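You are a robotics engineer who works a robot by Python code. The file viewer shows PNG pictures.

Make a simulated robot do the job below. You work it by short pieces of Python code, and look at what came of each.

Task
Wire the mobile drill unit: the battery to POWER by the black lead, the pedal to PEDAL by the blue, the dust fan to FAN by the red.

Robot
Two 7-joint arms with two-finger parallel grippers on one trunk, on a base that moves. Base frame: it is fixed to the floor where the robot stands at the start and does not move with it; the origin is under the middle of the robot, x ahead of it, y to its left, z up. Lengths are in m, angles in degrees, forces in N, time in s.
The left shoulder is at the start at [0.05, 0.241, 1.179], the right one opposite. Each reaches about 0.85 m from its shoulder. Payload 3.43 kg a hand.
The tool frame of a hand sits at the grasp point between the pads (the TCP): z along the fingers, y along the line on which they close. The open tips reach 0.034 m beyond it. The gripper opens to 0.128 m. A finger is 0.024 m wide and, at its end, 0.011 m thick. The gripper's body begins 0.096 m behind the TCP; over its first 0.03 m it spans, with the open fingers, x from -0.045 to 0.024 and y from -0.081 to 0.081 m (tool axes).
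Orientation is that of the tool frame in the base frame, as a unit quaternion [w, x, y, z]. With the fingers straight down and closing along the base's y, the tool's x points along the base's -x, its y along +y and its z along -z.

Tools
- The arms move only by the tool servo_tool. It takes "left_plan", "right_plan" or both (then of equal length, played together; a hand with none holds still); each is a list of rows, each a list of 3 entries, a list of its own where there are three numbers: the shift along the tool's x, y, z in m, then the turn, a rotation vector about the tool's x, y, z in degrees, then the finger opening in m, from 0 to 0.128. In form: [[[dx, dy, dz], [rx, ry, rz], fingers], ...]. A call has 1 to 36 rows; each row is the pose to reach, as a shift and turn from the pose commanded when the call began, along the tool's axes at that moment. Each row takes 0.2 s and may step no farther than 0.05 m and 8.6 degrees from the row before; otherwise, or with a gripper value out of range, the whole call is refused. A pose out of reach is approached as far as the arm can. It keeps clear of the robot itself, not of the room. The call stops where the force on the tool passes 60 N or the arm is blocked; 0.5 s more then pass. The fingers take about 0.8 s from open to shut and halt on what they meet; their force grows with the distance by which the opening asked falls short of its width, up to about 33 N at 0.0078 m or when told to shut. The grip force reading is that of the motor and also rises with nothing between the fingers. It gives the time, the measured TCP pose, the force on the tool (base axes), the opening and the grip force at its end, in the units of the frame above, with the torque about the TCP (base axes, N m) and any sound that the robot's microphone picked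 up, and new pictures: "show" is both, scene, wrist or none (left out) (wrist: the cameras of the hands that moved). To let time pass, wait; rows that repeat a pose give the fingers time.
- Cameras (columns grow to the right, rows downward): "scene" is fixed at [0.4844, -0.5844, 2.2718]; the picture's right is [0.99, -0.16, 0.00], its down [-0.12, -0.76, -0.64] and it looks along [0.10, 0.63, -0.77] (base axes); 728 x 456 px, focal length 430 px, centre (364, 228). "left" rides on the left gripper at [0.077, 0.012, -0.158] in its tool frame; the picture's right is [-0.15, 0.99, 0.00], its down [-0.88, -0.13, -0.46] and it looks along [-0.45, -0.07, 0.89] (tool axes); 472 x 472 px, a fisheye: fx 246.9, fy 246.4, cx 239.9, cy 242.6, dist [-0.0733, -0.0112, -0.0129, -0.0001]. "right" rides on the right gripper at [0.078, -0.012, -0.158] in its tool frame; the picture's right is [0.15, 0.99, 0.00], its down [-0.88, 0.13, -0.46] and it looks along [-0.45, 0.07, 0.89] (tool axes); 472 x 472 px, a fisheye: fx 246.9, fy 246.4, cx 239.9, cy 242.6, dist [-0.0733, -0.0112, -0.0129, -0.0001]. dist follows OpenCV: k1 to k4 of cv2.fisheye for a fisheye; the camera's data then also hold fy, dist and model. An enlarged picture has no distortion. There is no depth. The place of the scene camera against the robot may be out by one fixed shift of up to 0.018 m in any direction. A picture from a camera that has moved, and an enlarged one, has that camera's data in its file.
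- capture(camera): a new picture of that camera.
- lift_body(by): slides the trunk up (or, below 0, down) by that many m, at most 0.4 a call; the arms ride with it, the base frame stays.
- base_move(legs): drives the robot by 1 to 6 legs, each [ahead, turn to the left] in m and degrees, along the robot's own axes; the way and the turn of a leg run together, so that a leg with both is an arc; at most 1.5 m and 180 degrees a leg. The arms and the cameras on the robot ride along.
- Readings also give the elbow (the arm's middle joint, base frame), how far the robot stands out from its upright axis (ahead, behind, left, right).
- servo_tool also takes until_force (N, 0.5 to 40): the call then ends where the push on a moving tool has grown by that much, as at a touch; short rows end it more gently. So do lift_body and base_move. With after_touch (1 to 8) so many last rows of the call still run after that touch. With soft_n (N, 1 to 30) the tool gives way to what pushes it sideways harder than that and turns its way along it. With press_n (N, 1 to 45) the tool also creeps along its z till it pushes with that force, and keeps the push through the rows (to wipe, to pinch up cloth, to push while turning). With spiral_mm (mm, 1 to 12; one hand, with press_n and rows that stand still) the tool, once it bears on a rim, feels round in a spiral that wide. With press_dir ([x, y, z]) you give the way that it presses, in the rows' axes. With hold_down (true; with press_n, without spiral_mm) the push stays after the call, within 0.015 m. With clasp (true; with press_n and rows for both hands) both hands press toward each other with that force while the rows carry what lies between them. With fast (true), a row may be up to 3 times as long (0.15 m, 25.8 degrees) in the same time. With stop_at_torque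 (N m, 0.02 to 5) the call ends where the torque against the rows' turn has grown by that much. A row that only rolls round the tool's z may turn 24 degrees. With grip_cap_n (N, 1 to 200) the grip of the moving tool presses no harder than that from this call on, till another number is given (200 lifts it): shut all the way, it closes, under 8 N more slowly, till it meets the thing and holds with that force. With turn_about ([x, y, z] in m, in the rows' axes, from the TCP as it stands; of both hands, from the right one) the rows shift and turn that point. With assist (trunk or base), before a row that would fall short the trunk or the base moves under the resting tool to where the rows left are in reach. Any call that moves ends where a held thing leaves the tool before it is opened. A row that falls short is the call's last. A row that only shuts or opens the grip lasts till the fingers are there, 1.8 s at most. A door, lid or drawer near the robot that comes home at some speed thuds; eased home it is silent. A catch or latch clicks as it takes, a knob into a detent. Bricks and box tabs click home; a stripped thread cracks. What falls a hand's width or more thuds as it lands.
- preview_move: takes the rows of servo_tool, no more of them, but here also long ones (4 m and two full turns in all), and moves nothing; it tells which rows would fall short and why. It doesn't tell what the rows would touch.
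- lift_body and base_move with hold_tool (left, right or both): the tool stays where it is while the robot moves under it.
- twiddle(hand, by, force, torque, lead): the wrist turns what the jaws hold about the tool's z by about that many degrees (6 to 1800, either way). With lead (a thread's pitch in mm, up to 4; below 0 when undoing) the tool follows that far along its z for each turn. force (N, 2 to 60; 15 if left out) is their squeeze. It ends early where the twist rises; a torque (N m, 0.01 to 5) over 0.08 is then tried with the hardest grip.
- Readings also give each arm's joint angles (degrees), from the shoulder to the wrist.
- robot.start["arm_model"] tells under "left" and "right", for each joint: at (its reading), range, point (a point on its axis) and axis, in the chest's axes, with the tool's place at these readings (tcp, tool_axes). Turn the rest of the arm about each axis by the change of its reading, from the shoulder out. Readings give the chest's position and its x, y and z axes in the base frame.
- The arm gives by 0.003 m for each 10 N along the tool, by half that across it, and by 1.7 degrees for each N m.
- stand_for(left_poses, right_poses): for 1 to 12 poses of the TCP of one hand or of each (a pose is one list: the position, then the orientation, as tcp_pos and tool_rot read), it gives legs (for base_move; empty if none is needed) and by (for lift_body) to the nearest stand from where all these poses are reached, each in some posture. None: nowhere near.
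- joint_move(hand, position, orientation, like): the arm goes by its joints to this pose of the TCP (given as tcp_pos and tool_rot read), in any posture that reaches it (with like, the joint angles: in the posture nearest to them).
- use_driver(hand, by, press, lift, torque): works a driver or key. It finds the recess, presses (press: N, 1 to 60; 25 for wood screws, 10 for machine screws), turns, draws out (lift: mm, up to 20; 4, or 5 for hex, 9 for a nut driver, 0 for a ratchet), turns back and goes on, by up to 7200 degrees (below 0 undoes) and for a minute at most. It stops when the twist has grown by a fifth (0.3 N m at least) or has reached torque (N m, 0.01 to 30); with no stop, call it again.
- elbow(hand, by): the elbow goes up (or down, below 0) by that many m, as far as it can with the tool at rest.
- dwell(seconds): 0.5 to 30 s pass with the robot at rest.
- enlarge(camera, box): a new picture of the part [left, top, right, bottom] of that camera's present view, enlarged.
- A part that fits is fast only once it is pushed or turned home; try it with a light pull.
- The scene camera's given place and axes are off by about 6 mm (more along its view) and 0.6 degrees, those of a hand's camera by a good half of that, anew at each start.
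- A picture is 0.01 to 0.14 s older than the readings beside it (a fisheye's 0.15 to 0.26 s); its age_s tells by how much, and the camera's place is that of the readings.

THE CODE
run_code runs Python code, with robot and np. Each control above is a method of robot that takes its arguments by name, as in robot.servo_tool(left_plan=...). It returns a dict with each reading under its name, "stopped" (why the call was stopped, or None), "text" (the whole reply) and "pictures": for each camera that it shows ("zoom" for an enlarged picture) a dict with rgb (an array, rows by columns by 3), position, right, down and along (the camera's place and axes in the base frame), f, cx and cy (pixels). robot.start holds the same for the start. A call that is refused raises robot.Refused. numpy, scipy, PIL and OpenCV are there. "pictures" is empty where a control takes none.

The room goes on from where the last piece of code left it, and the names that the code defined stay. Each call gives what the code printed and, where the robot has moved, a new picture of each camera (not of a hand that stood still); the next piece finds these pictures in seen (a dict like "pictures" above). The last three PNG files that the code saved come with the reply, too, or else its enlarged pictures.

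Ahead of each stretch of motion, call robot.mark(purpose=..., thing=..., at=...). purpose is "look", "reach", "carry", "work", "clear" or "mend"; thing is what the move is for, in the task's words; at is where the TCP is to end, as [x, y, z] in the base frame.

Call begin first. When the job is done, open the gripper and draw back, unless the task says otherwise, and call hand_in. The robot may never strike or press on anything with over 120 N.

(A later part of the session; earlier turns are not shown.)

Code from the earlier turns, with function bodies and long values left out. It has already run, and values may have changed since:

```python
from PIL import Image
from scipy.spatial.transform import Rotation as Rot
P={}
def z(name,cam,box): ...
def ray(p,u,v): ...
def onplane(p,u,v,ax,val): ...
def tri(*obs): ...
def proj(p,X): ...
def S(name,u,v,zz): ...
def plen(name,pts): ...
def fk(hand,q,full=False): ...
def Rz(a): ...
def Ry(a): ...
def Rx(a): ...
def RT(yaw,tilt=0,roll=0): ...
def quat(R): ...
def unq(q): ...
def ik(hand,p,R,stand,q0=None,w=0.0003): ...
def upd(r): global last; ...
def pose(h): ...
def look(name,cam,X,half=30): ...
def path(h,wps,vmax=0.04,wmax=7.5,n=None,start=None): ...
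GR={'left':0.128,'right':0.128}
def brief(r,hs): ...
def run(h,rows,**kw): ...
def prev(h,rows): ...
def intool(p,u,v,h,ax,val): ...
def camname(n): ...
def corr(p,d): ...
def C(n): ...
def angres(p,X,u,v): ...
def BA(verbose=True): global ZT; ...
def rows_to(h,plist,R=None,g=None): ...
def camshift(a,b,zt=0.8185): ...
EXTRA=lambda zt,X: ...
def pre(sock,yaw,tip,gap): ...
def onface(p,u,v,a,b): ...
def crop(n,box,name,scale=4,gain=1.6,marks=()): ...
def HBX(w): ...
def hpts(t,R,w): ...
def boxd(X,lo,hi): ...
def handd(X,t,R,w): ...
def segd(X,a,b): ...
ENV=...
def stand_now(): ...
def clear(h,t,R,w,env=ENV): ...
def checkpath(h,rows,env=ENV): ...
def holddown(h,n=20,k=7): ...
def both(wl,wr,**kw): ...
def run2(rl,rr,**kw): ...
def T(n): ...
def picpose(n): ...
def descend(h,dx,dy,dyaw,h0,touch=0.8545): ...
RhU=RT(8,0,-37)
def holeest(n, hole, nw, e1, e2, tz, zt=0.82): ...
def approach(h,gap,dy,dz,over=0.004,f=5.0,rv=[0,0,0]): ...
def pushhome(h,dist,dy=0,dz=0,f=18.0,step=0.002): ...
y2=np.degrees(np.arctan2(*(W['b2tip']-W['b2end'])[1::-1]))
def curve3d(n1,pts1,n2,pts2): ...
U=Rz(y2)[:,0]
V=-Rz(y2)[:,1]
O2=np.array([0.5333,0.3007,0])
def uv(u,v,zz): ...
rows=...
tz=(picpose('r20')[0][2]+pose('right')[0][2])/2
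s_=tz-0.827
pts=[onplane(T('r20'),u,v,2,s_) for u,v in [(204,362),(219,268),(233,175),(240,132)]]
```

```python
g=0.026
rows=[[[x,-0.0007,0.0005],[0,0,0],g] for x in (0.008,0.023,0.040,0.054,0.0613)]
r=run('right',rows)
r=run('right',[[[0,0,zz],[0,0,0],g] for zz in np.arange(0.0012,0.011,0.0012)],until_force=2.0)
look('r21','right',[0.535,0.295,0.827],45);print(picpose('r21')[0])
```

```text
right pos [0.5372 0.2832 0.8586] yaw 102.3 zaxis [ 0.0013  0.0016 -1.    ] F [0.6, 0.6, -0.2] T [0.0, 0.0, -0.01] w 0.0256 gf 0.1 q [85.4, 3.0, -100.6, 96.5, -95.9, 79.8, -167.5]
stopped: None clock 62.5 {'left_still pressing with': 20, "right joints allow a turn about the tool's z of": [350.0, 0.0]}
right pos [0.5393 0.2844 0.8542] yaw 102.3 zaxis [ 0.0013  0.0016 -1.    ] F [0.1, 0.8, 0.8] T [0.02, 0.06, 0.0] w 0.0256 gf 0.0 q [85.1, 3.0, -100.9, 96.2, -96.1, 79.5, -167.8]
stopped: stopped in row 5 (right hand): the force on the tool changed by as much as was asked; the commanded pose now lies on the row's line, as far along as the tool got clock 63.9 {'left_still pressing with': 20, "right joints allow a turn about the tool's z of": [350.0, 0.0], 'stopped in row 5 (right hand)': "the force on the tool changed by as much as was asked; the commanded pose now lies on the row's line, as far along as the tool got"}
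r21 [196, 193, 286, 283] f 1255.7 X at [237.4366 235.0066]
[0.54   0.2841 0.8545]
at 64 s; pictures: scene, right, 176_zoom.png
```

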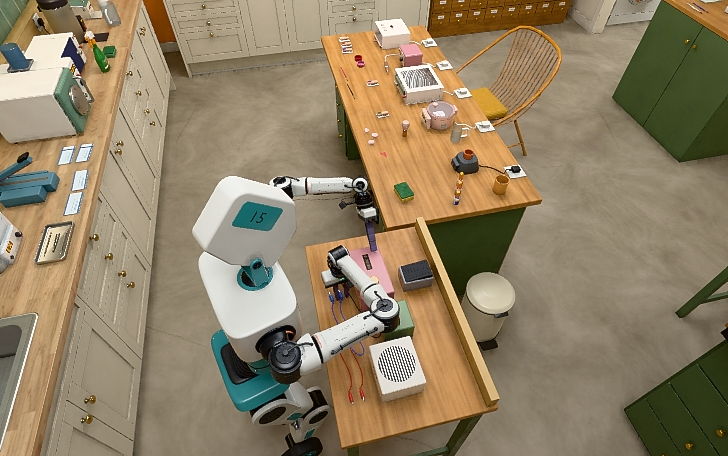

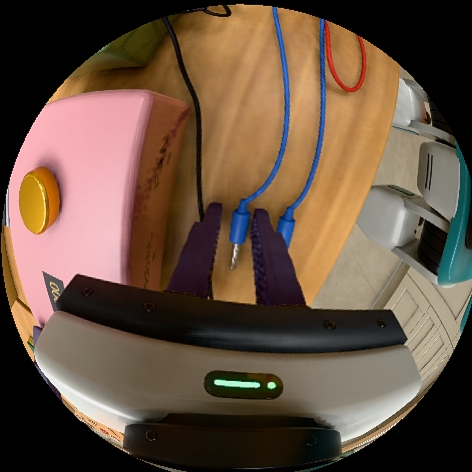

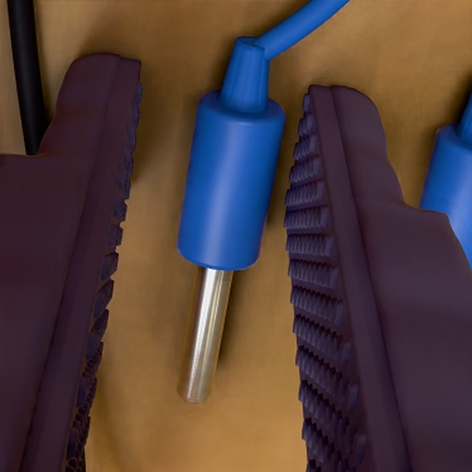

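```python
tp=onplane(T('r21'),193,403,2,0.027);fr=onplane(T('r21'),216,269,2,0.020);bk=onplane(T('r21'),250,44,2,0.025);print(tp,fr,bk)
dx=fr[0]+0.0148;dy=(tp[1]+bk[1])/2-0.0005;print(dx,dy)
r=run('right',[[[dx,dy,-0.0003],[0,0,0],0.02],[[dx,dy,-0.0003],[0,0,0],0.0]])
look('r22','right',[0.535,0.295,0.827],45);print(picpose('r22')[0])
```

```text
[-0.0449  0.0031  0.027 ] [-0.0146  0.0029  0.02  ] [0.0208 0.003  0.025 ]
0.00017338184372302917 0.0025447887395141744
right pos [0.535  0.2829 0.8553] yaw 101.8 zaxis [ 0.0028  0.0003 -1.    ] F [-1.0, -0.5, 0.4] T [-0.03, 0.04, 0.01] w 0.013 gf 33.2 q [85.1, 3.0, -101.0, 96.9, -96.3, 79.5, -166.5]
stopped: None clock 64.6 {'left_still pressing with': 20, "right joints allow a turn about the tool's z of": [350.0, 0.0]}
r22 [189, 193, 279, 283] f 1251.7 X at [239.0503 236.0174]
[0.5345 0.2819 0.8543]
at 65 s; pictures: scene, right, 180_zoom.png
```

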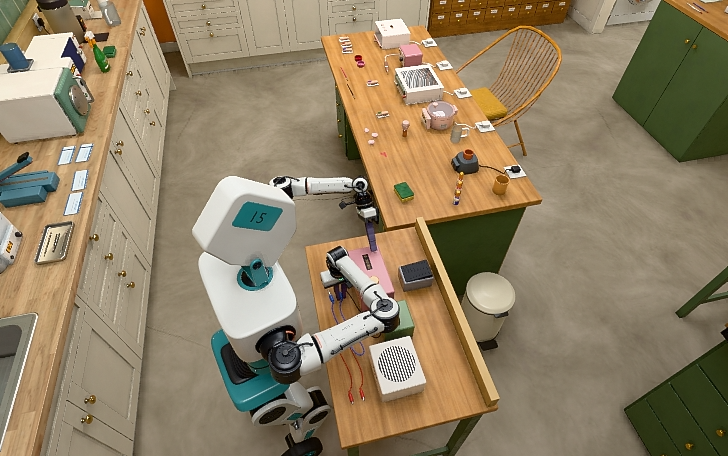

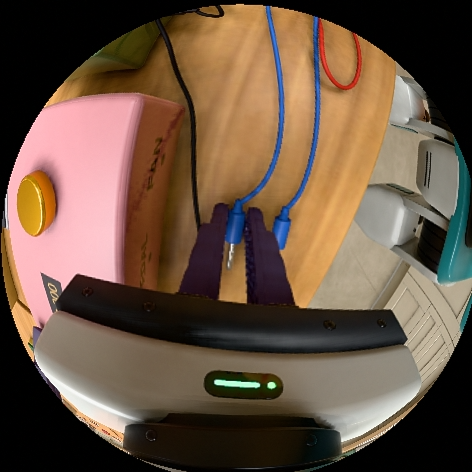

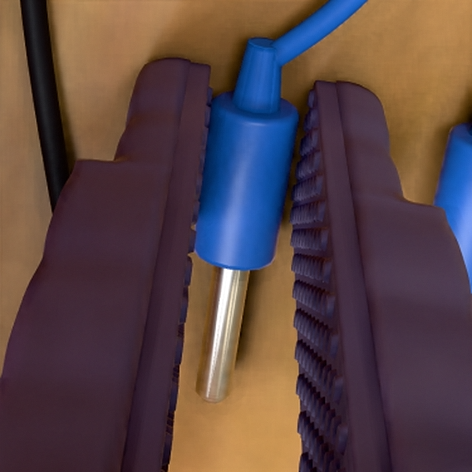

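```python
tgt=pre([0.5925,0.318,0.86],6.0,[-0.0446,0.0005,0.027],0.008);print(tgt)
tR,RR=pose('right')
rows=path('right',[(tR+[-0.004,0.003,0.036],RT(88),0),([0.528,0.302,0.903],RT(40),0),([0.534,0.311,0.892],RT(10),0),(tgt,RT(6.0),0)],wmax=8)
checkpath('right',rows);prev('right',rows)
robot.mark(purpose='carry',thing='blue lead, first plug to PEDAL',at=tgt.tolist())
r=run('right',rows)
look('r23_wide','right',[0.5925,0.318,0.86],90);look('r23','right',[0.585,0.318,0.86],26);look('l12','left',[0.56,0.315,0.86],22);print(picpose('r23'))
```

```text
[0.5402 0.312  0.887 ]
{'hand': (0.105, 15), 'fore': (0.178, 12), 'unit': (0.024, 0), 'knob': (0.042, 0), 'pedal': (0.179, 0), 'fan': (0.172, 0), 'handle': (0.135, 0)}
16 rows; every row is in reach
right pos [0.5426 0.3118 0.8846] yaw 6.3 zaxis [-0.01   -0.0006 -0.9999] F [-0.6, -0.7, -1.5] T [0.0, 0.0, 0.02] w 0.013 gf 32.8 q [86.4, -0.9, -96.4, 90.0, -93.2, 83.5, -74.6]
stopped: None clock 68.2 {'left_still pressing with': 20, "right joints allow a turn about the tool's z of": [250.0, -90.0]}
r23_wide [142, 186, 322, 366] f 537.0 X at [242.5691 213.3802]
r23 [208, 244, 260, 296] f 1760.8 X at [237.9715 230.0333]
l12 [180, 61, 224, 105] f 1239.8 X at [256.2604 276.8043]
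(array([0.5425, 0.3125, 0.8853]), array([[-0.9939, -0.1094, -0.0063],
       [-0.1094,  0.994 , -0.0003],
       [ 0.0063,  0.0003, -1.    ]]))
at 68 s; pictures: scene, right, 185_zoom.png, 187_zoom.png, 189_zoom.png
```

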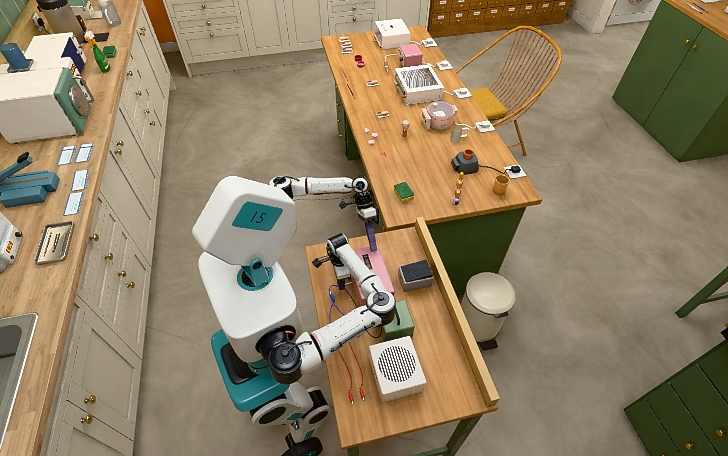

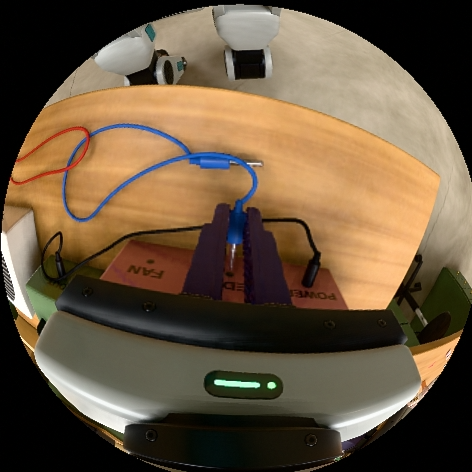

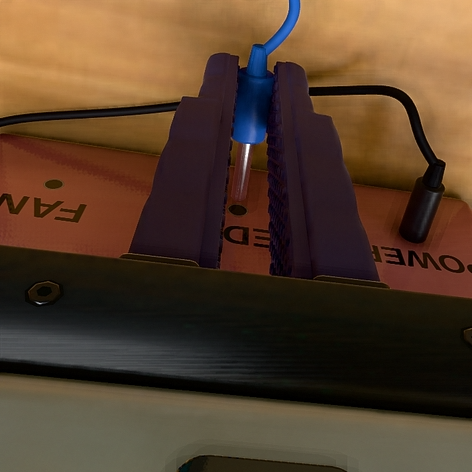

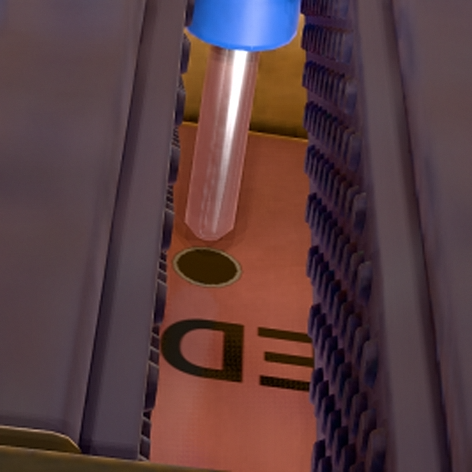

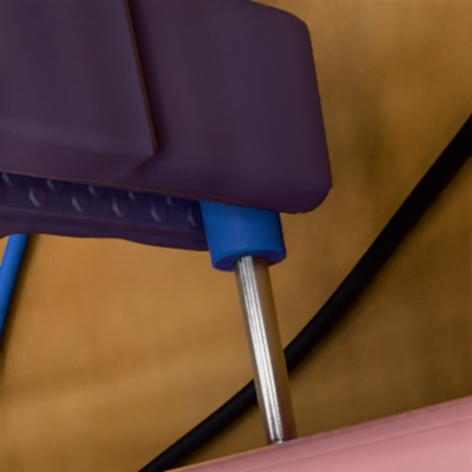

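```python
l=C('l12');t,R=pose('right')
a=intool(l,251,258,'right',1,0);b=intool(l,281,440,'right',1,0);print(a,b,'pitch down in tool',np.degrees(np.arctan2(b[2]-a[2],a[0]-b[0])))
a=intool(l,170,186,'right',1,0.017);b=intool(l,300,213,'right',1,0.017);print('finger edge',a,b)
tp=onplane(T('r23'),208,240,2,0.027);fr=onplane(T('r23'),241,51,2,0.020);print('tip',tp,'front',fr)
print('hole',onplane(T('r23'),207.5,267,2,0.025))
print(holeest('r23',(207.5,267),'r23_wide',(5,133),(395,191),0.885))
print(onplane(T('r23_wide'),53,184,2,0.025),onplane(T('r23_wide'),237,210,2,0.025))
```

```text
[-0.0171 -0.      0.028 ] [-0.0451  0.      0.027 ] pitch down in tool -2.085423408453474
finger edge [-0.0136  0.017  -0.0042] [-0.0148  0.017   0.0246]
tip [-0.0461  0.0008  0.027 ] front [-0.0154  0.0009  0.02  ]
hole [-0.0487  0.0012  0.025 ]
(array([-0.0528,  0.0015,  0.0308]), np.float64(-1.582669269785474), np.float64(0.8541769514932862))
[-0.0468 -0.0723  0.025 ] [-0.0488  0.0009  0.025 ]
at 68 s; pictures: none, as the robot has not moved
```

```python
tL,RL=pose('left')
thU2=np.array([0.694,0.330,0.921])-0.034*RhU[:,2]
rows=path('left',[(tL+[0.001,-0.006,0.02],RhU,0),(thU2+[-0.001,0.012,0.018],RhU,0),(thU2+[0,0,0.006],RhU,0)],vmax=0.025)
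ENV['unit']=([0.59,0.207,0.8],[0.73,0.445,0.908]);ENV['knob']=([0.645,0.245,0.8],[0.687,0.287,0.928])
print(thU2,tL);checkpath('left',rows);prev('left',rows)
X=hpts(np.array([0.579,0.316,0.887]),RT(5),0.013);print('final clearance',handd(X,thU2-[0,0,0.006],RhU,0))
print('knob',tri((C('s_unit'),296,187),(C('l2_unit'),128,395)))
```

```text
[0.6912 0.3503 0.9482] [0.6863 0.4308 0.9474]
{'hand': (0.044, 5), 'fore': (0.058, 5), 'unit': (0.012, 5), 'knob': (0.032, 5), 'pedal': (0.075, 5), 'fan': (0.275, 5), 'handle': (0.145, 5)}
6 rows; every row is in reach
final clearance 0.03569034457194384
knob (array([0.6611, 0.273 , 0.9247]), [0.0002, 0.0002])
at 68 s; pictures: scene
```

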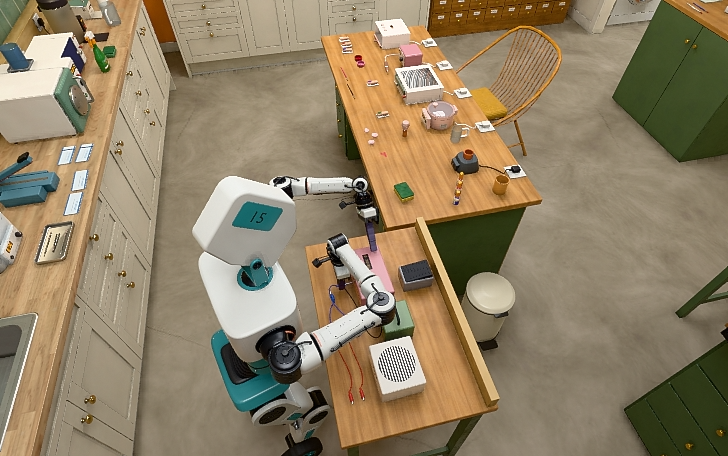

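```python
off=np.array([0.002,0.0,0.011])
rows=path('left',[(tL+[0.001,-0.003,0.015]+off,RhU,0),(thU2+[-0.001,0.012,0.016]+off,RhU,0),(thU2+[0,0,0.006]+off,RhU,0)],vmax=0.025)
robot.mark(purpose='work',thing='drill unit, hold it down behind PEDAL',at=thU2.tolist())
r=run('left',rows)
r=holddown('left',24,8)
look('r24_wide','right',[0.5925,0.318,0.86],90);look('r24','right',[0.585,0.318,0.86],26);print(picpose('r24'),pose('right'))
```

```text
left pos [0.6891 0.3495 0.9514] yaw 7.7 zaxis [ 0.0677 -0.5894 -0.805 ] F [-1.0, 0.5, 0.8] T [0.02, 0.01, 0.0] w 0.0 gf 25.7 q [78.4, 32.0, -77.3, 75.9, -68.9, 76.7, -152.7]
stopped: None clock 69.8 {"left joints allow a turn about the tool's z of": [20.0, -360.0]}
left pos [0.6891 0.349  0.9469] yaw 7.6 zaxis [ 0.078  -0.6004 -0.7959] F [-3.7, 3.4, 21.9] T [-0.19, 0.05, -0.03] w 0.0 gf 25.2 q [77.3, 32.3, -76.9, 75.5, -68.7, 76.0, -154.1]
stopped: None clock 71.5 {'left_mean force': [-3.68, 2.52, 17.83], 'left_still pressing with': 24, 'right_mean force': [0.24, 0.18, -0.24], "left joints allow a turn about the tool's z of": [20.0, -360.0]}
r24_wide [141, 186, 321, 366] f 536.7 X at [243.6589 213.5554]
r24 [207, 244, 259, 296] f 1760.8 X at [238.5362 230.4773]
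(array([0.5415, 0.3131, 0.8864]), array([[-0.994 , -0.1091, -0.0055],
       [-0.109 ,  0.9941,  0.0002],
       [ 0.0055,  0.0006, -1.    ]])) (array([0.5414, 0.3124, 0.8851]), array([[-0.9939, -0.1099, -0.0061],
       [-0.1099,  0.9939,  0.0017],
       [ 0.0059,  0.0023, -1.    ]]))
at 72 s; pictures: scene, left, 196_zoom.png, 198_zoom.png
```

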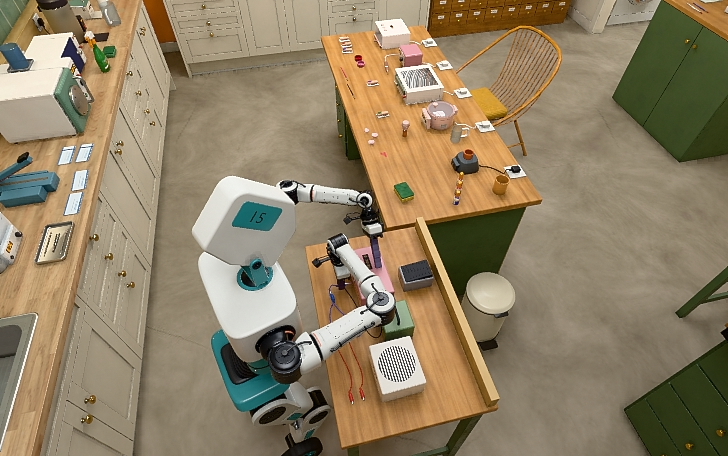

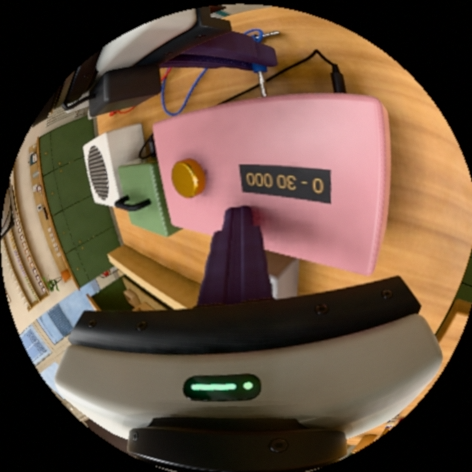

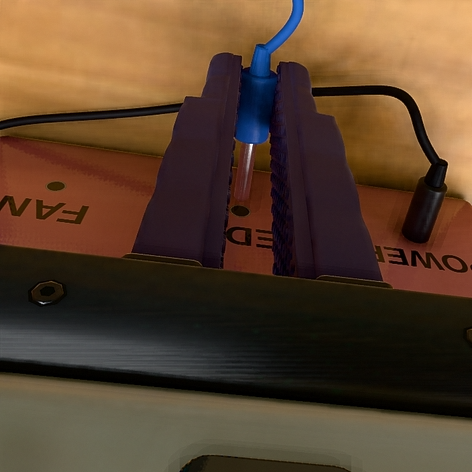

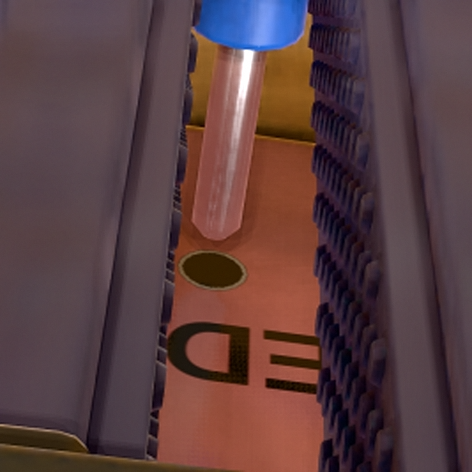

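```python
tp=onplane(T('r24'),215,240,2,0.027);H=onplane(T('r24'),213,269.5,2,0.0251);print(tp,H)
gap=tp[0]+0.0005-H[0];dy=H[1]-tp[1];dz=-0.0019;rv=[0,-0.4,1.5]
rows=[[[-0.0003,dy,dz*0.7],[0,-0.3,1.0],0],[[-0.001,dy,dz],rv,0]]+[[[-x,dy,dz],rv,0] for x in np.arange(0.00225,gap+0.0065,0.00125)]
robot.mark(purpose='work',thing='blue plug into PEDAL',at=[0.578,0.316,0.887])
r=run('right',rows,until_force=5.0,turn_about=[-0.0456,0.0005,0.027])
look('r25','right',[0.589,0.318,0.86],22);crop('r25',(130,130,330,330),'b.png',scale=4);print(picpose('r25')[0])
```

```text
[-0.0461  0.0008  0.027 ] [-0.0492  0.001   0.0251]
right pos [0.5502 0.3155 0.888 ] yaw 5.0 zaxis [ 0.0019  0.0021 -1.    ] F [-0.9, 0.7, -2.5] T [0.01, 0.09, 0.03] w 0.013 gf 32.4 q [86.6, -0.8, -96.3, 88.8, -93.3, 83.6, -74.7]
stopped: None clock 73.7 {'left_still pressing with': 24, "right joints allow a turn about the tool's z of": [260.0, -90.0]}
r25 [212, 242, 256, 286] f 1760.8 X at [234.6831 231.7325]
[0.5511 0.3148 0.887 ]
at 74 s; pictures: scene, right, b.png
```

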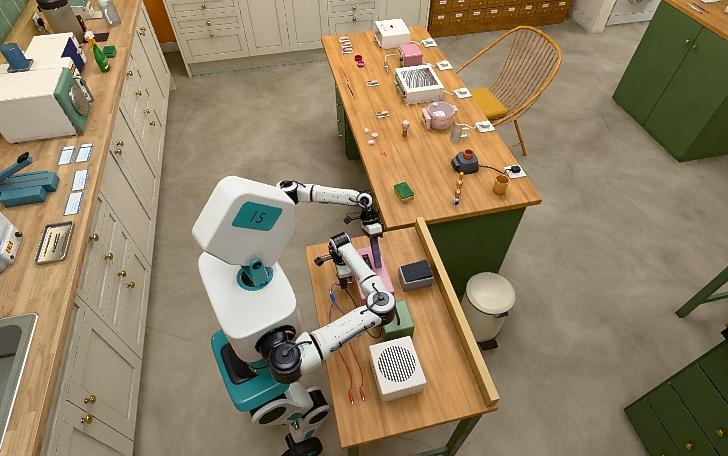

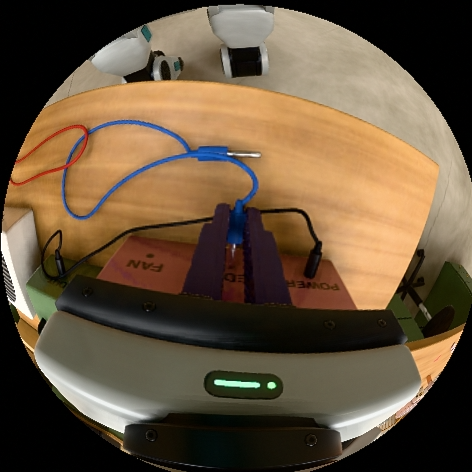

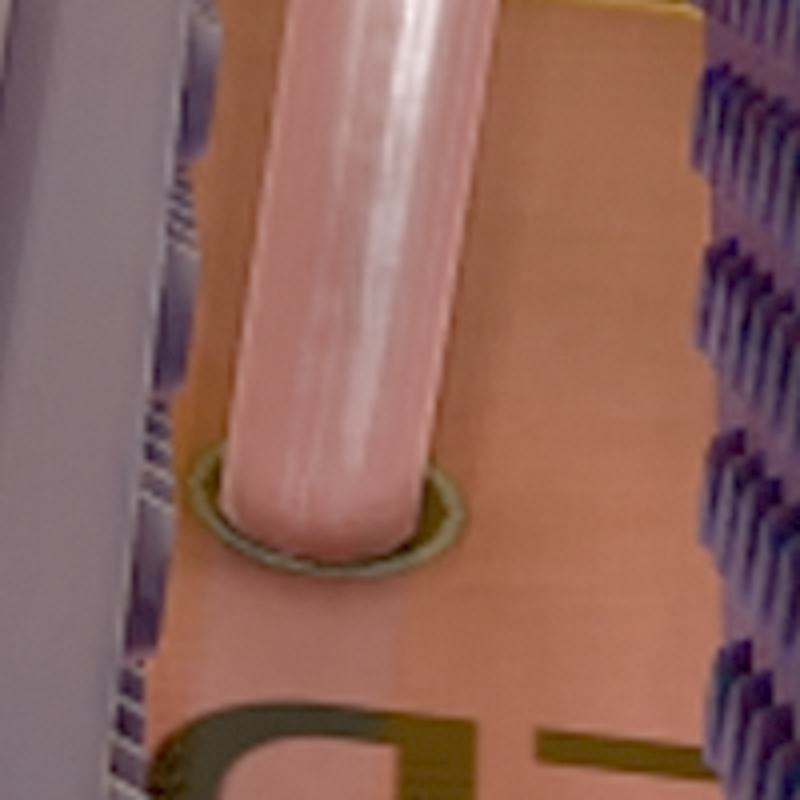

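```python
r=pushhome('right',0.0315,0.0,0.0006,f=20,step=0.0025)
look('r26','right',[0.592,0.318,0.86],26);crop('r26',(110,110,350,350),'b.png',scale=3);print(picpose('r26')[0],r['left_wrist_force'])
```

```text
right pos [0.5776 0.3169 0.8873] yaw 5.3 zaxis [-0.0102  0.0035 -0.9999] F [-9.8, -0.2, -0.7] T [0.01, 0.22, 0.06] w 0.013 gf 32.9 q [86.5, 0.1, -95.9, 84.3, -92.2, 83.5, -80.4]
stopped: None clock 76.6 {'left_still pressing with': 24, "right joints allow a turn about the tool's z of": [250.0, -90.0], 'heard': 'snap'}
r26 [211, 216, 263, 268] f 1760.8 X at [236.3976 235.2544]
[0.5761 0.3168 0.8875] [0.1, 2.5, 23.0]
at 77 s; pictures: scene, right, b.png
```

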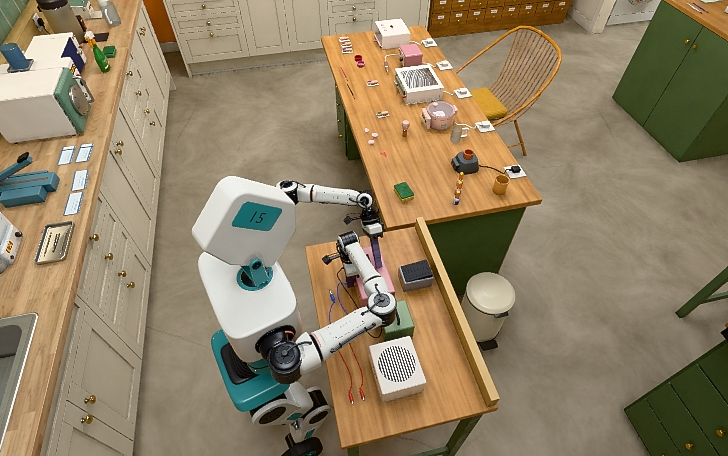

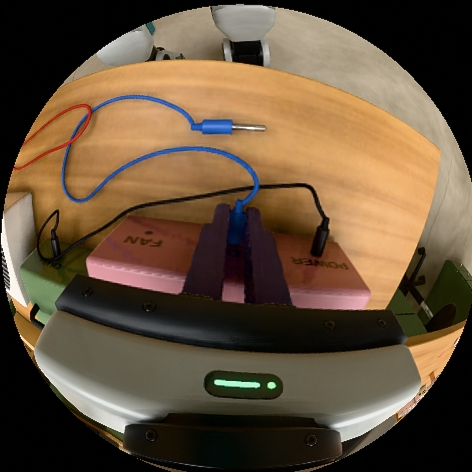

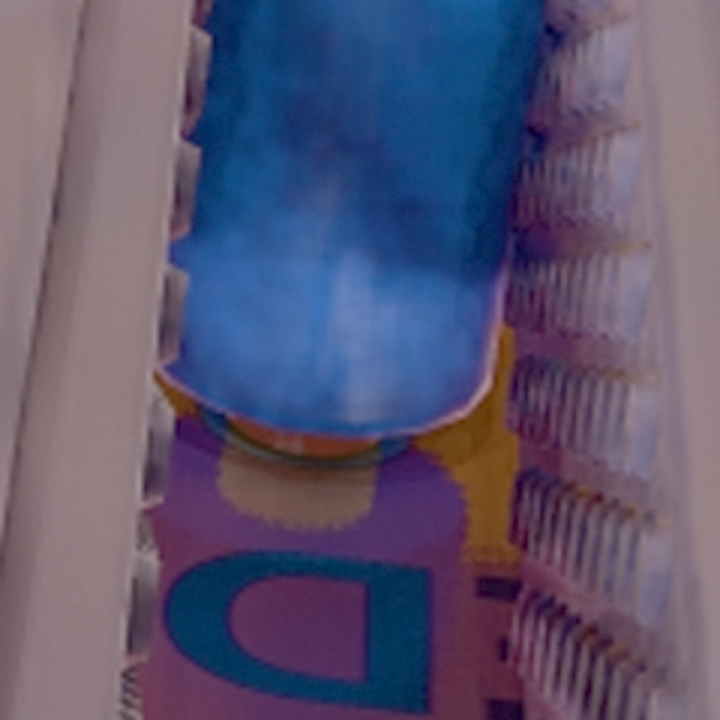

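```python
print('front now',onplane(T('r26'),221.7,255,2,0.020),'hole',onplane(T('r26'),213,248,2,0.027))
look('l13','left',[0.59,0.318,0.86],16);look('r27','right',[0.58,0.393,0.86],20);look('s14','scene',[0.585,0.355,0.86],16)
crop('r27',(86,86,386,386),'a.png',scale=3,gain=2);Image.fromarray(P['l13']['rgb']).save('b.png');Image.fromarray(P['s14']['rgb']).save('c.png')
```

```text
front now [-0.0153  0.0013  0.02  ] hole [-0.0183  0.0005  0.027 ]
l13 [249, 83, 281, 115] f 1760.8 X at [229.2766 251.3547]
r27 [302, 228, 342, 268] f 1760.8 X at [225.4959 233.9072]
s14 [326, 258, 377, 290] f 6129.3 X at [358.3504 225.1334]
at 77 s; pictures: a.png, b.png, c.png
```

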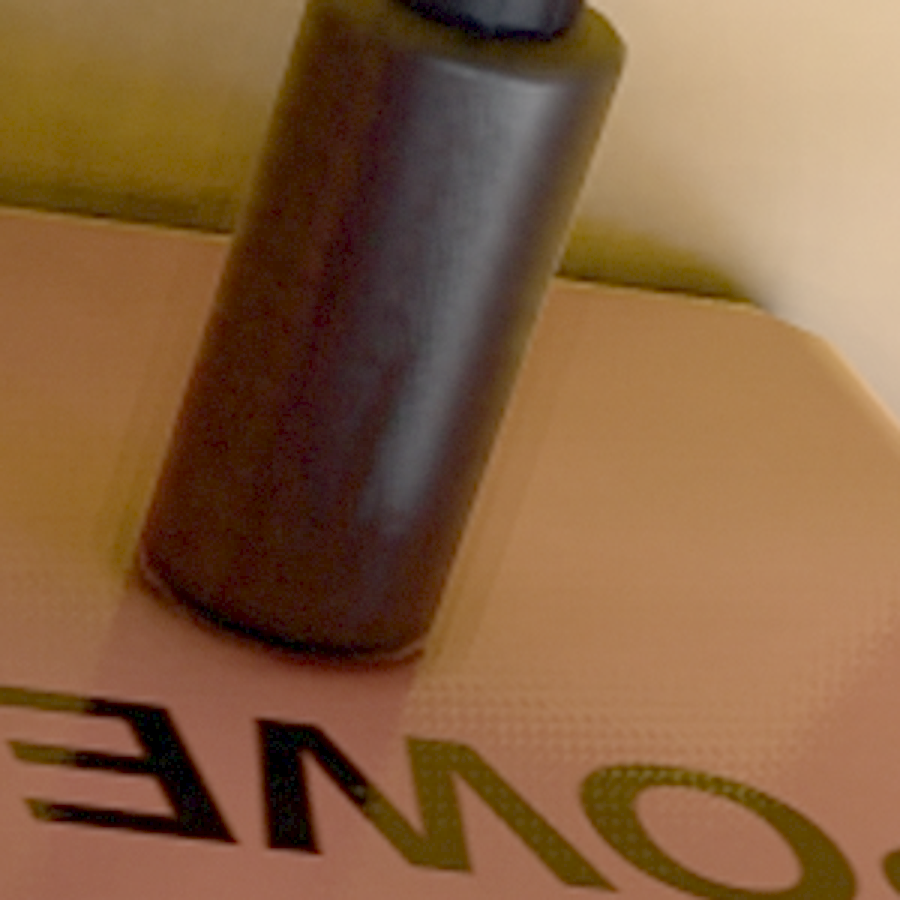

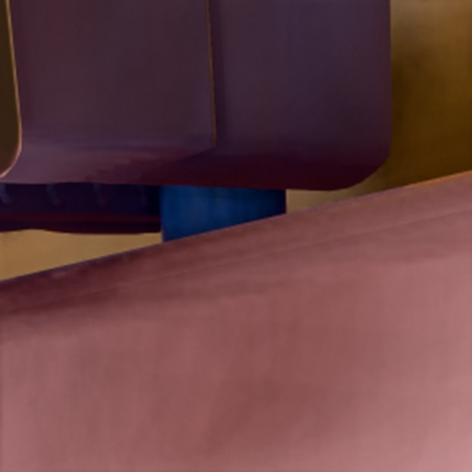

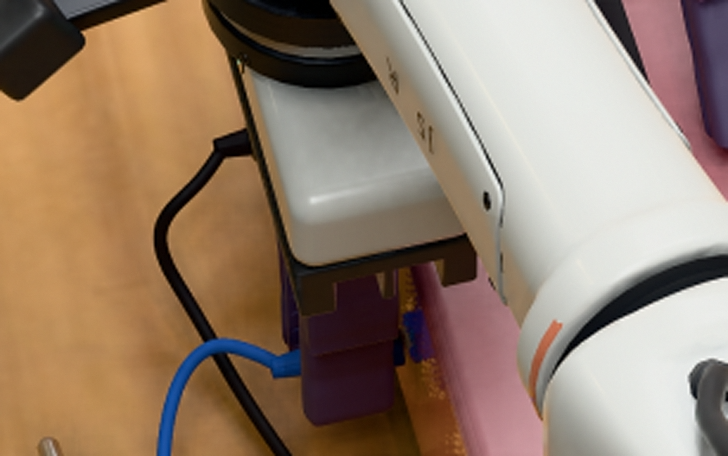

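```python
r=run('right',[[[-x,0,0],[0,0,0],0] for x in (0.0015,0.003,0.003,0.003)],until_force=10)
look('r28','right',[0.592,0.318,0.86],26);crop('r28',(110,110,350,350),'b.png',scale=3);print(picpose('r28')[0],r['left_wrist_force'])
```

```text
right pos [0.5782 0.3169 0.8863] yaw 5.3 zaxis [-0.0099 -0.0025 -0.9999] F [-12.1, -1.2, 1.1] T [-0.02, 0.25, 0.0] w 0.013 gf 33.4 q [86.4, 0.0, -95.9, 83.8, -92.1, 83.6, -80.8]
stopped: None clock 77.6 {'left_mean force': [0.82, 2.6, 22.81], 'left_still pressing with': 24, 'right_mean force': [-11.58, -1.57, 0.4], "right joints allow a turn about the tool's z of": [250.0, -90.0]}
r28 [213, 214, 265, 266] f 1760.8 X at [233.4563 234.0379]
[0.5784 0.3161 0.8876] [0.0, 1.8, 24.1]
at 78 s; pictures: scene, b.png
```

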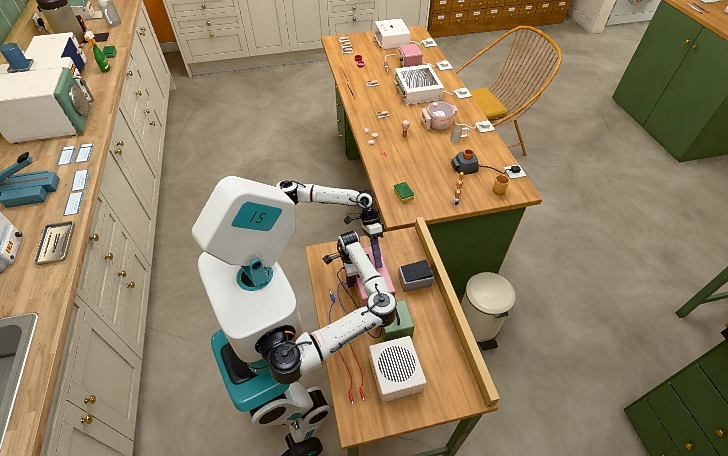

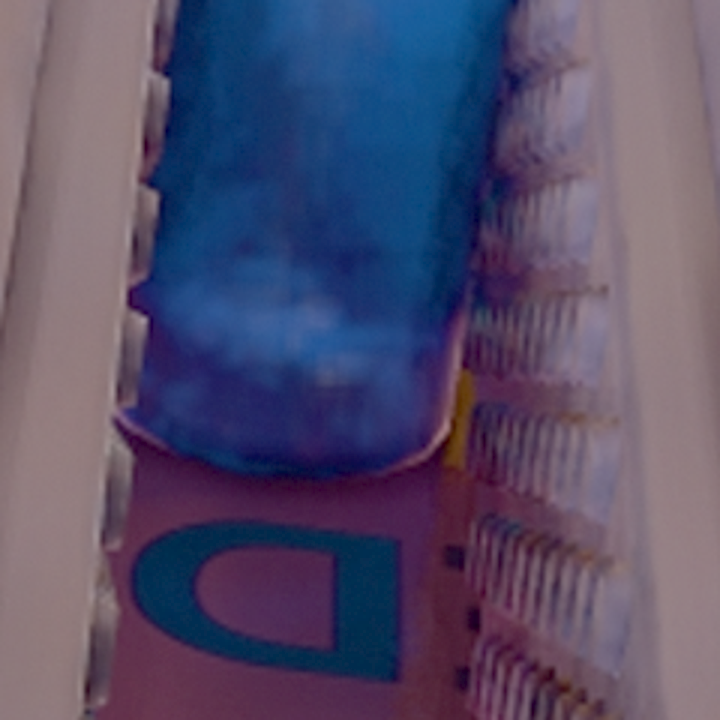

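```python
r=run('right',[[[x,0,0],[0,0,0],0] for x in (0.005,0.009,0.009,0.009)])
look('r29','right',[0.50,0.285,0.827],50);look('s15','scene',[0.81,0.31,0.85],26);look('l14','left',[0.79,0.31,0.85],50)
```

```text
right pos [0.5778 0.3169 0.8858] yaw 4.9 zaxis [ 0.0039  0.0022 -1.    ] F [2.2, 2.6, -2.4] T [0.06, 0.1, 0.09] w 0.013 gf 33.2 q [86.6, 0.0, -96.2, 84.8, -93.0, 83.5, -79.5]
stopped: None clock 78.9 {'left_mean force': [-1.76, 2.14, 25.32], 'left_still pressing with': 24, 'right_mean force': [2.38, 2.1, -2.94], "right joints allow a turn about the tool's z of": [250.0, -90.0]}
r29 [175, 72, 275, 172] f 749.1 X at [249.6967 283.3   ]
s15 [368, 251, 451, 303] f 3771.9 X at [363.6654 228.3038]
l14 [214, 214, 314, 314] f 1088.3 X at [226.8709 225.732 ]
at 79 s; pictures: scene, 220_zoom.png, 222_zoom.png, 224_zoom.png
```

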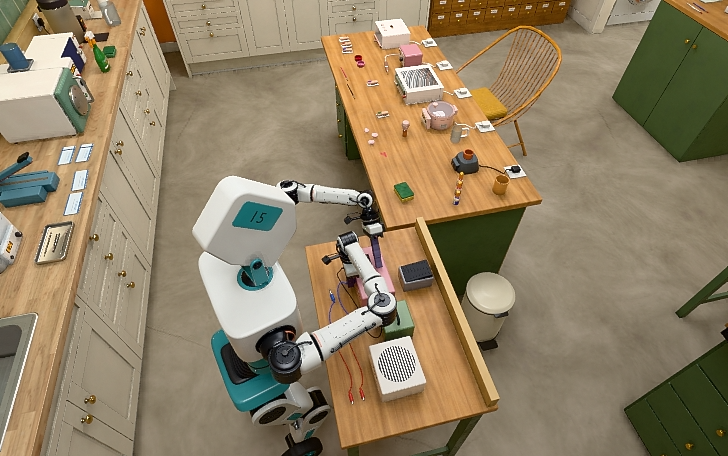

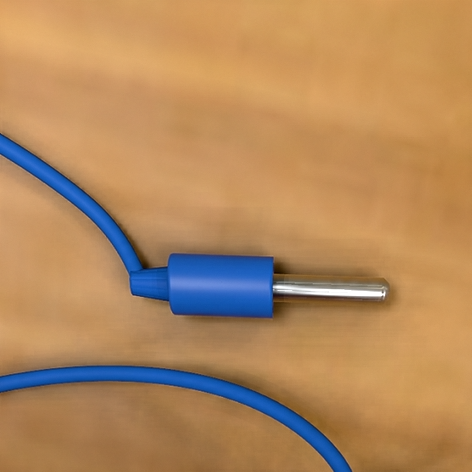

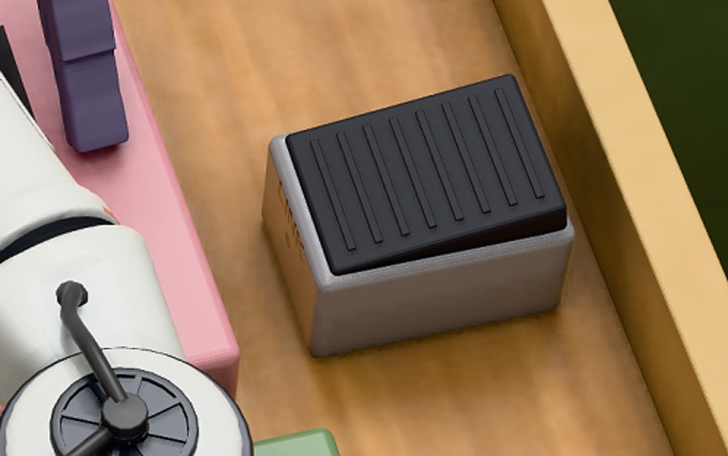

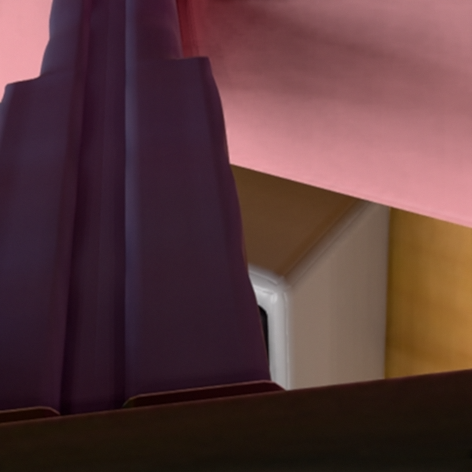

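```python
s=C('s15');ZT=0.820
print('pedal bottom',onplane(s,311,356,2,0.823),onplane(s,262,219,2,0.823),onplane(s,560,306,2,0.823))
print('pedal top',onplane(s,318,289,2,0.88),onplane(s,269,139,2,0.88),onplane(s,575,232,2,0.88))
print('rail foot',onplane(s,492,0,2,ZT),onplane(s,672,455,2,ZT))
print('rail top edge',onplane(s,540,0,2,0.88),onplane(s,728,425,2,0.88))
print('unit back top',onplane(s,113,5,2,0.906),onplane(s,238,352,2,0.906))
print('hole',onplane(s,288,240,2,0.86))
p=C('r29');a=onplane(p,389,289,2,0.827);f_=onplane(p,273,287,2,0.827);b=onplane(p,131,283,2,0.827);y1=np.degrees(np.arctan2(*(a-b)[1::-1]));print(a,f_,b,y1)
```

```text
pedal bottom [0.7808 0.2654 0.823 ] [0.7749 0.3406 0.823 ] [0.8978 0.2722 0.823 ]
pedal top [0.7797 0.2647 0.88  ] [0.7758 0.3458 0.88  ] [0.8982 0.2746 0.88  ]
rail foot [0.9122 0.4472 0.82  ] [0.9269 0.1913 0.82  ]
rail top edge [0.9165 0.401  0.88  ] [0.9362 0.1693 0.88  ]
unit back top [0.7165 0.4124 0.906 ] [0.7338 0.224  0.906 ]
hole [0.7765 0.3042 0.86  ]
[0.4949 0.3236 0.827 ] [0.5012 0.2951 0.827 ] [0.5085 0.2603 0.827 ] 102.18508897706897
at 79 s; pictures: none, as the robot has not moved
```

```python
tR,RR=pose('right');tL,RL=pose('left');GR['right']=0.026
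g1=f_-Rz(y1)[:,0]*0.0148;g1[2]=0.905
Rg=RT(4,8,0);tg=np.array([0.756,0.305,0.925])-0.034*Rg[:,2]
off=np.array([0.003,0.001,0.013])
wl=[(tL+off+[0.002,0,0.02],RT(7,1,-32),0),(tg+off+[-0.01,0.008,0.022],RT(5,6,-10),0),(tg+off,Rg,0)]
wr=[(tR+[-0.005,0,0.04],RT(8),0.026),([0.535,0.297,0.94],RT(52),0.026),(g1,RT(y1),0.026)]
rl,rr=both(wl,wr)
rl=[[[0,0,0],[0,0,0],0.0]]+rl;rr=[[[0,0,0],[0,0,0],0.026]]+rr
def checkboth(rl,rr):
    pl,Rl=pose('left');pr,Rr=pose('right');m=[]
    for a,b in zip(rl,rr):
        X=hpts(pl+Rl@a[0],Rl@Rot.from_rotvec(np.radians(a[1])).as_matrix(),a[2])
        m.append(round(handd(X,pr+Rr@b[0],Rr@Rot.from_rotvec(np.radians(b[1])).as_matrix(),b[2]),3))
    print('hand-hand',min(m),int(np.argmin(m)));return min(m)
m=checkboth(rl,rr);tx=robot.preview_move(left_plan=rl,right_plan=rr)['text'];print(len(rr),tx)
assert m>0.02 and 'every row' in tx
robot.mark(purpose='reach',thing='pedal, and the blue lead second plug',at=[float(g1[0]),float(g1[1]),0.854])
r=run2(rl,rr)
look('r30','right',[0.505,0.285,0.827],55);look('l15','left',[0.76,0.305,0.88],60);look('s16','scene',[0.78,0.31,0.87],26)
```

```text
hand-hand 0.019 6
20 every row is in reach
Traceback (most recent call last):
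  File "code64", line 17, in <module>
    assert m>0.02 and 'every row' in tx
           ^^^^^^^^^^^^^^^^^^^^^^^^^^^^
AssertionError
at 79 s; pictures: scene
```

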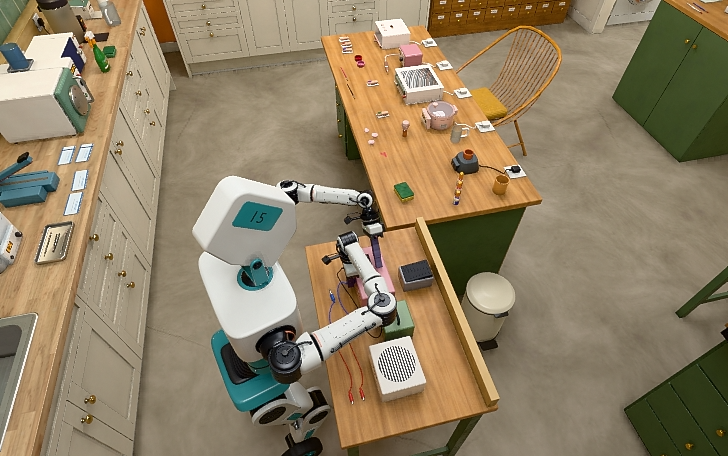

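```python
wl=[(tL+off+[0.004,0,0.02],RT(7,0,-37),0),(tg+off+[-0.012,0.035,0.025],RT(6,3,-28),0),(tg+off,Rg,0)]
rl,rr=both(wl,wr)
rl=[[[0,0,0],[0,0,0],0.0]]+rl;rr=[[[0,0,0],[0,0,0],0.026]]+rr
m=checkboth(rl,rr);tx=robot.preview_move(left_plan=rl,right_plan=rr)['text'];print(len(rr),tx)
assert m>0.02 and 'every row' in tx
robot.mark(purpose='reach',thing='pedal, and the blue lead second plug',at=[float(g1[0]),float(g1[1]),0.854])
r=run2(rl,rr)
look('r30','right',[0.505,0.285,0.827],55);look('l15','left',[0.76,0.305,0.88],60);look('s16','scene',[0.78,0.31,0.87],26)
```

```text
hand-hand 0.024 3
20 every row is in reach
left pos [0.7532 0.3049 0.9563] yaw 3.5 zaxis [ 0.1251  0.0218 -0.9919] F [0.1, -0.3, -0.7] T [0.03, 0.03, -0.01] w 0.0 gf 25.7 q [93.3, 5.8, -92.9, 64.2, -91.4, 84.3, -138.1]
right pos [0.5018 0.2809 0.9051] yaw 102.0 zaxis [ 0.0003 -0.0028 -1.    ] F [-0.6, -0.1, 0.5] T [-0.03, 0.02, 0.02] w 0.0255 gf 0.0 q [88.4, 1.3, -95.0, 102.6, -92.6, 85.6, -160.2]
stopped: None clock 84.3 {"left joints allow a turn about the tool's z of": [30.0, -310.0], "right joints allow a turn about the tool's z of": [340.0, -10.0]}
r30 [182, 152, 292, 262] f 977.0 X at [237.3664 250.4001]
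l15 [176, 144, 296, 264] f 881.4 X at [239.1864 252.5311]
s16 [361, 249, 444, 301] f 3771.9 X at [362.6538 229.9359]
at 84 s; pictures: scene, right, left, 231_zoom.png, 233_zoom.png, 235_zoom.png
```

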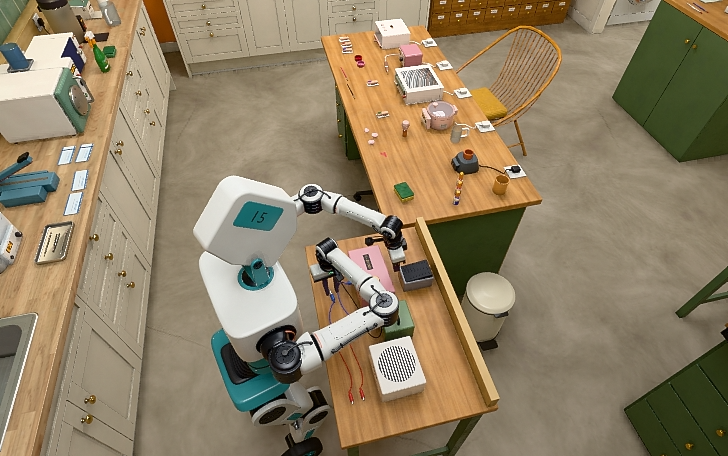

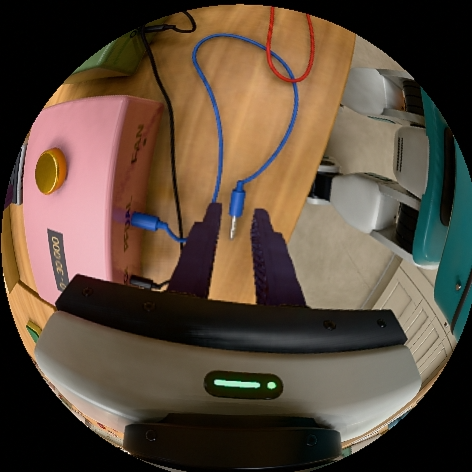

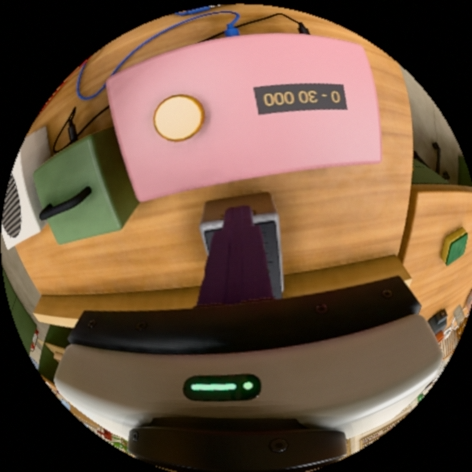

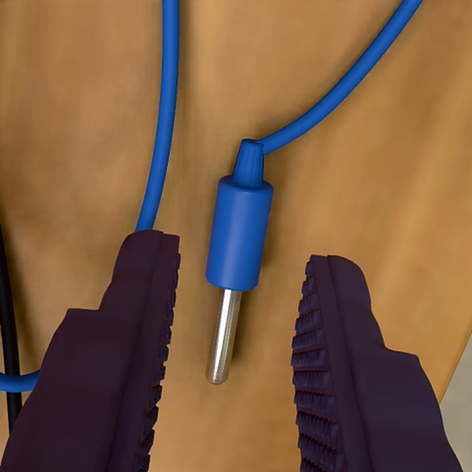

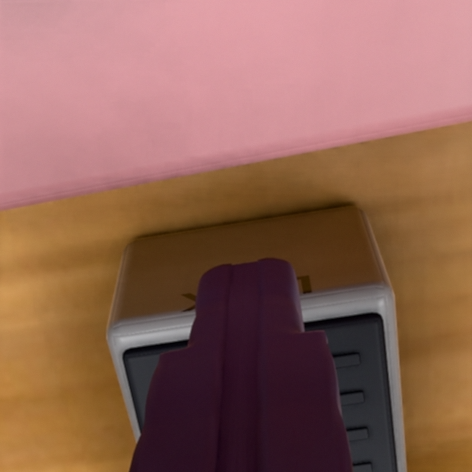

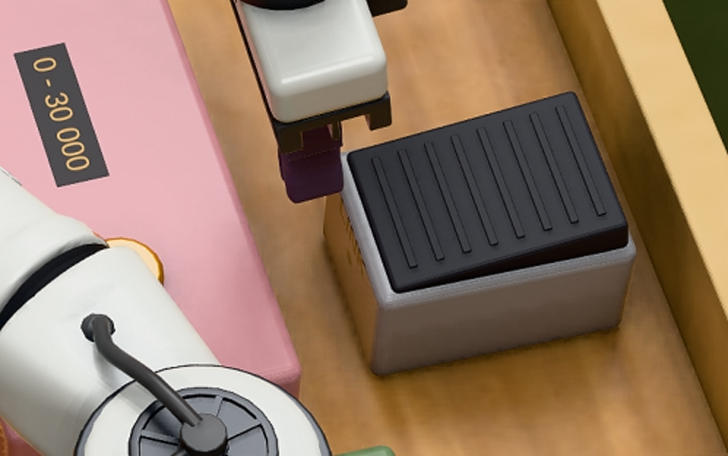

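```python
tL,RL=pose('left');n4=Rz(3.6)[:,0]
rows=path('left',[(tL+[0,0,-0.045],None,0),(tL+[0.002,0,-0.074],None,0)],vmax=0.03)
robot.mark(purpose='work',thing='pedal, slide it back to make room for the plug',at=(tL+[0.034,0.002,-0.074]).tolist())
r=run('left',rows)
tL,RL=pose('left')
rows=rows_to('left',[tL+n4*x for x in list(np.arange(0.004,0.025,0.004))+list(np.arange(0.026,0.0401,0.002))])
r=run('left',rows,until_force=9.0)
look('s17','scene',[0.81,0.31,0.85],26)
tz=(picpose('r30')[0][2]+pose('right')[0][2])/2;s_=tz-0.827;print(tz)
print([onplane(T('r30'),u,v,2,s_) for u,v in [(215,384),(230,283),(252,143)]])
curve3d('r30',[(171,20),(168,100),(160,165),(147,225)],'r29',[(0,383),(60,375),(120,372),(200,383),(270,408),(320,442),(345,470)])
```

```text
left pos [0.7536 0.3054 0.8817] yaw 3.5 zaxis [ 0.1251  0.0218 -0.9919] F [1.6, 0.4, -0.2] T [0.01, -0.01, 0.0] w 0.0 gf 25.3 q [86.5, 4.8, -96.5, 62.2, -95.5, 77.5, -138.2]
stopped: None clock 85.5 {"left joints allow a turn about the tool's z of": [30.0, -310.0]}
left pos [0.7844 0.3071 0.8818] yaw 3.5 zaxis [ 0.1132  0.0215 -0.9933] F [-2.6, -0.1, -0.5] T [-0.03, 0.1, -0.02] w 0.0 gf 25.9 q [85.6, -2.1, -95.5, 46.8, -93.9, 78.0, -146.9]
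stopped: stopped in row 13 (left hand): the force on the tool changed by as much as was asked; the commanded pose now lies on the row's line, as far along as the tool got clock 88.6 {"left joints allow a turn about the tool's z of": [20.0, -320.0], 'stopped in row 13 (left hand)': "the force on the tool changed by as much as was asked; the commanded pose now lies on the row's line, as far along as the tool got"}
s17 [368, 251, 451, 303] f 3771.9 X at [363.6654 228.3038]
0.905617402178
[array([-0.0422,  0.0002,  0.0786]), array([-0.0131,  0.0002,  0.0786]), array([0.0228, 0.0006, 0.0786])]
(171, 20) [0.5342 0.2411 0.815 ] 7.2
(168, 100) [0.5289 0.2543 0.837 ] 6.0
(160, 165) [0.5262 0.2611 0.8655] 0.1
(147, 225) [0.5247 0.2788 0.851 ] 0.1
at 89 s; pictures: scene, left, 240_zoom.png
```

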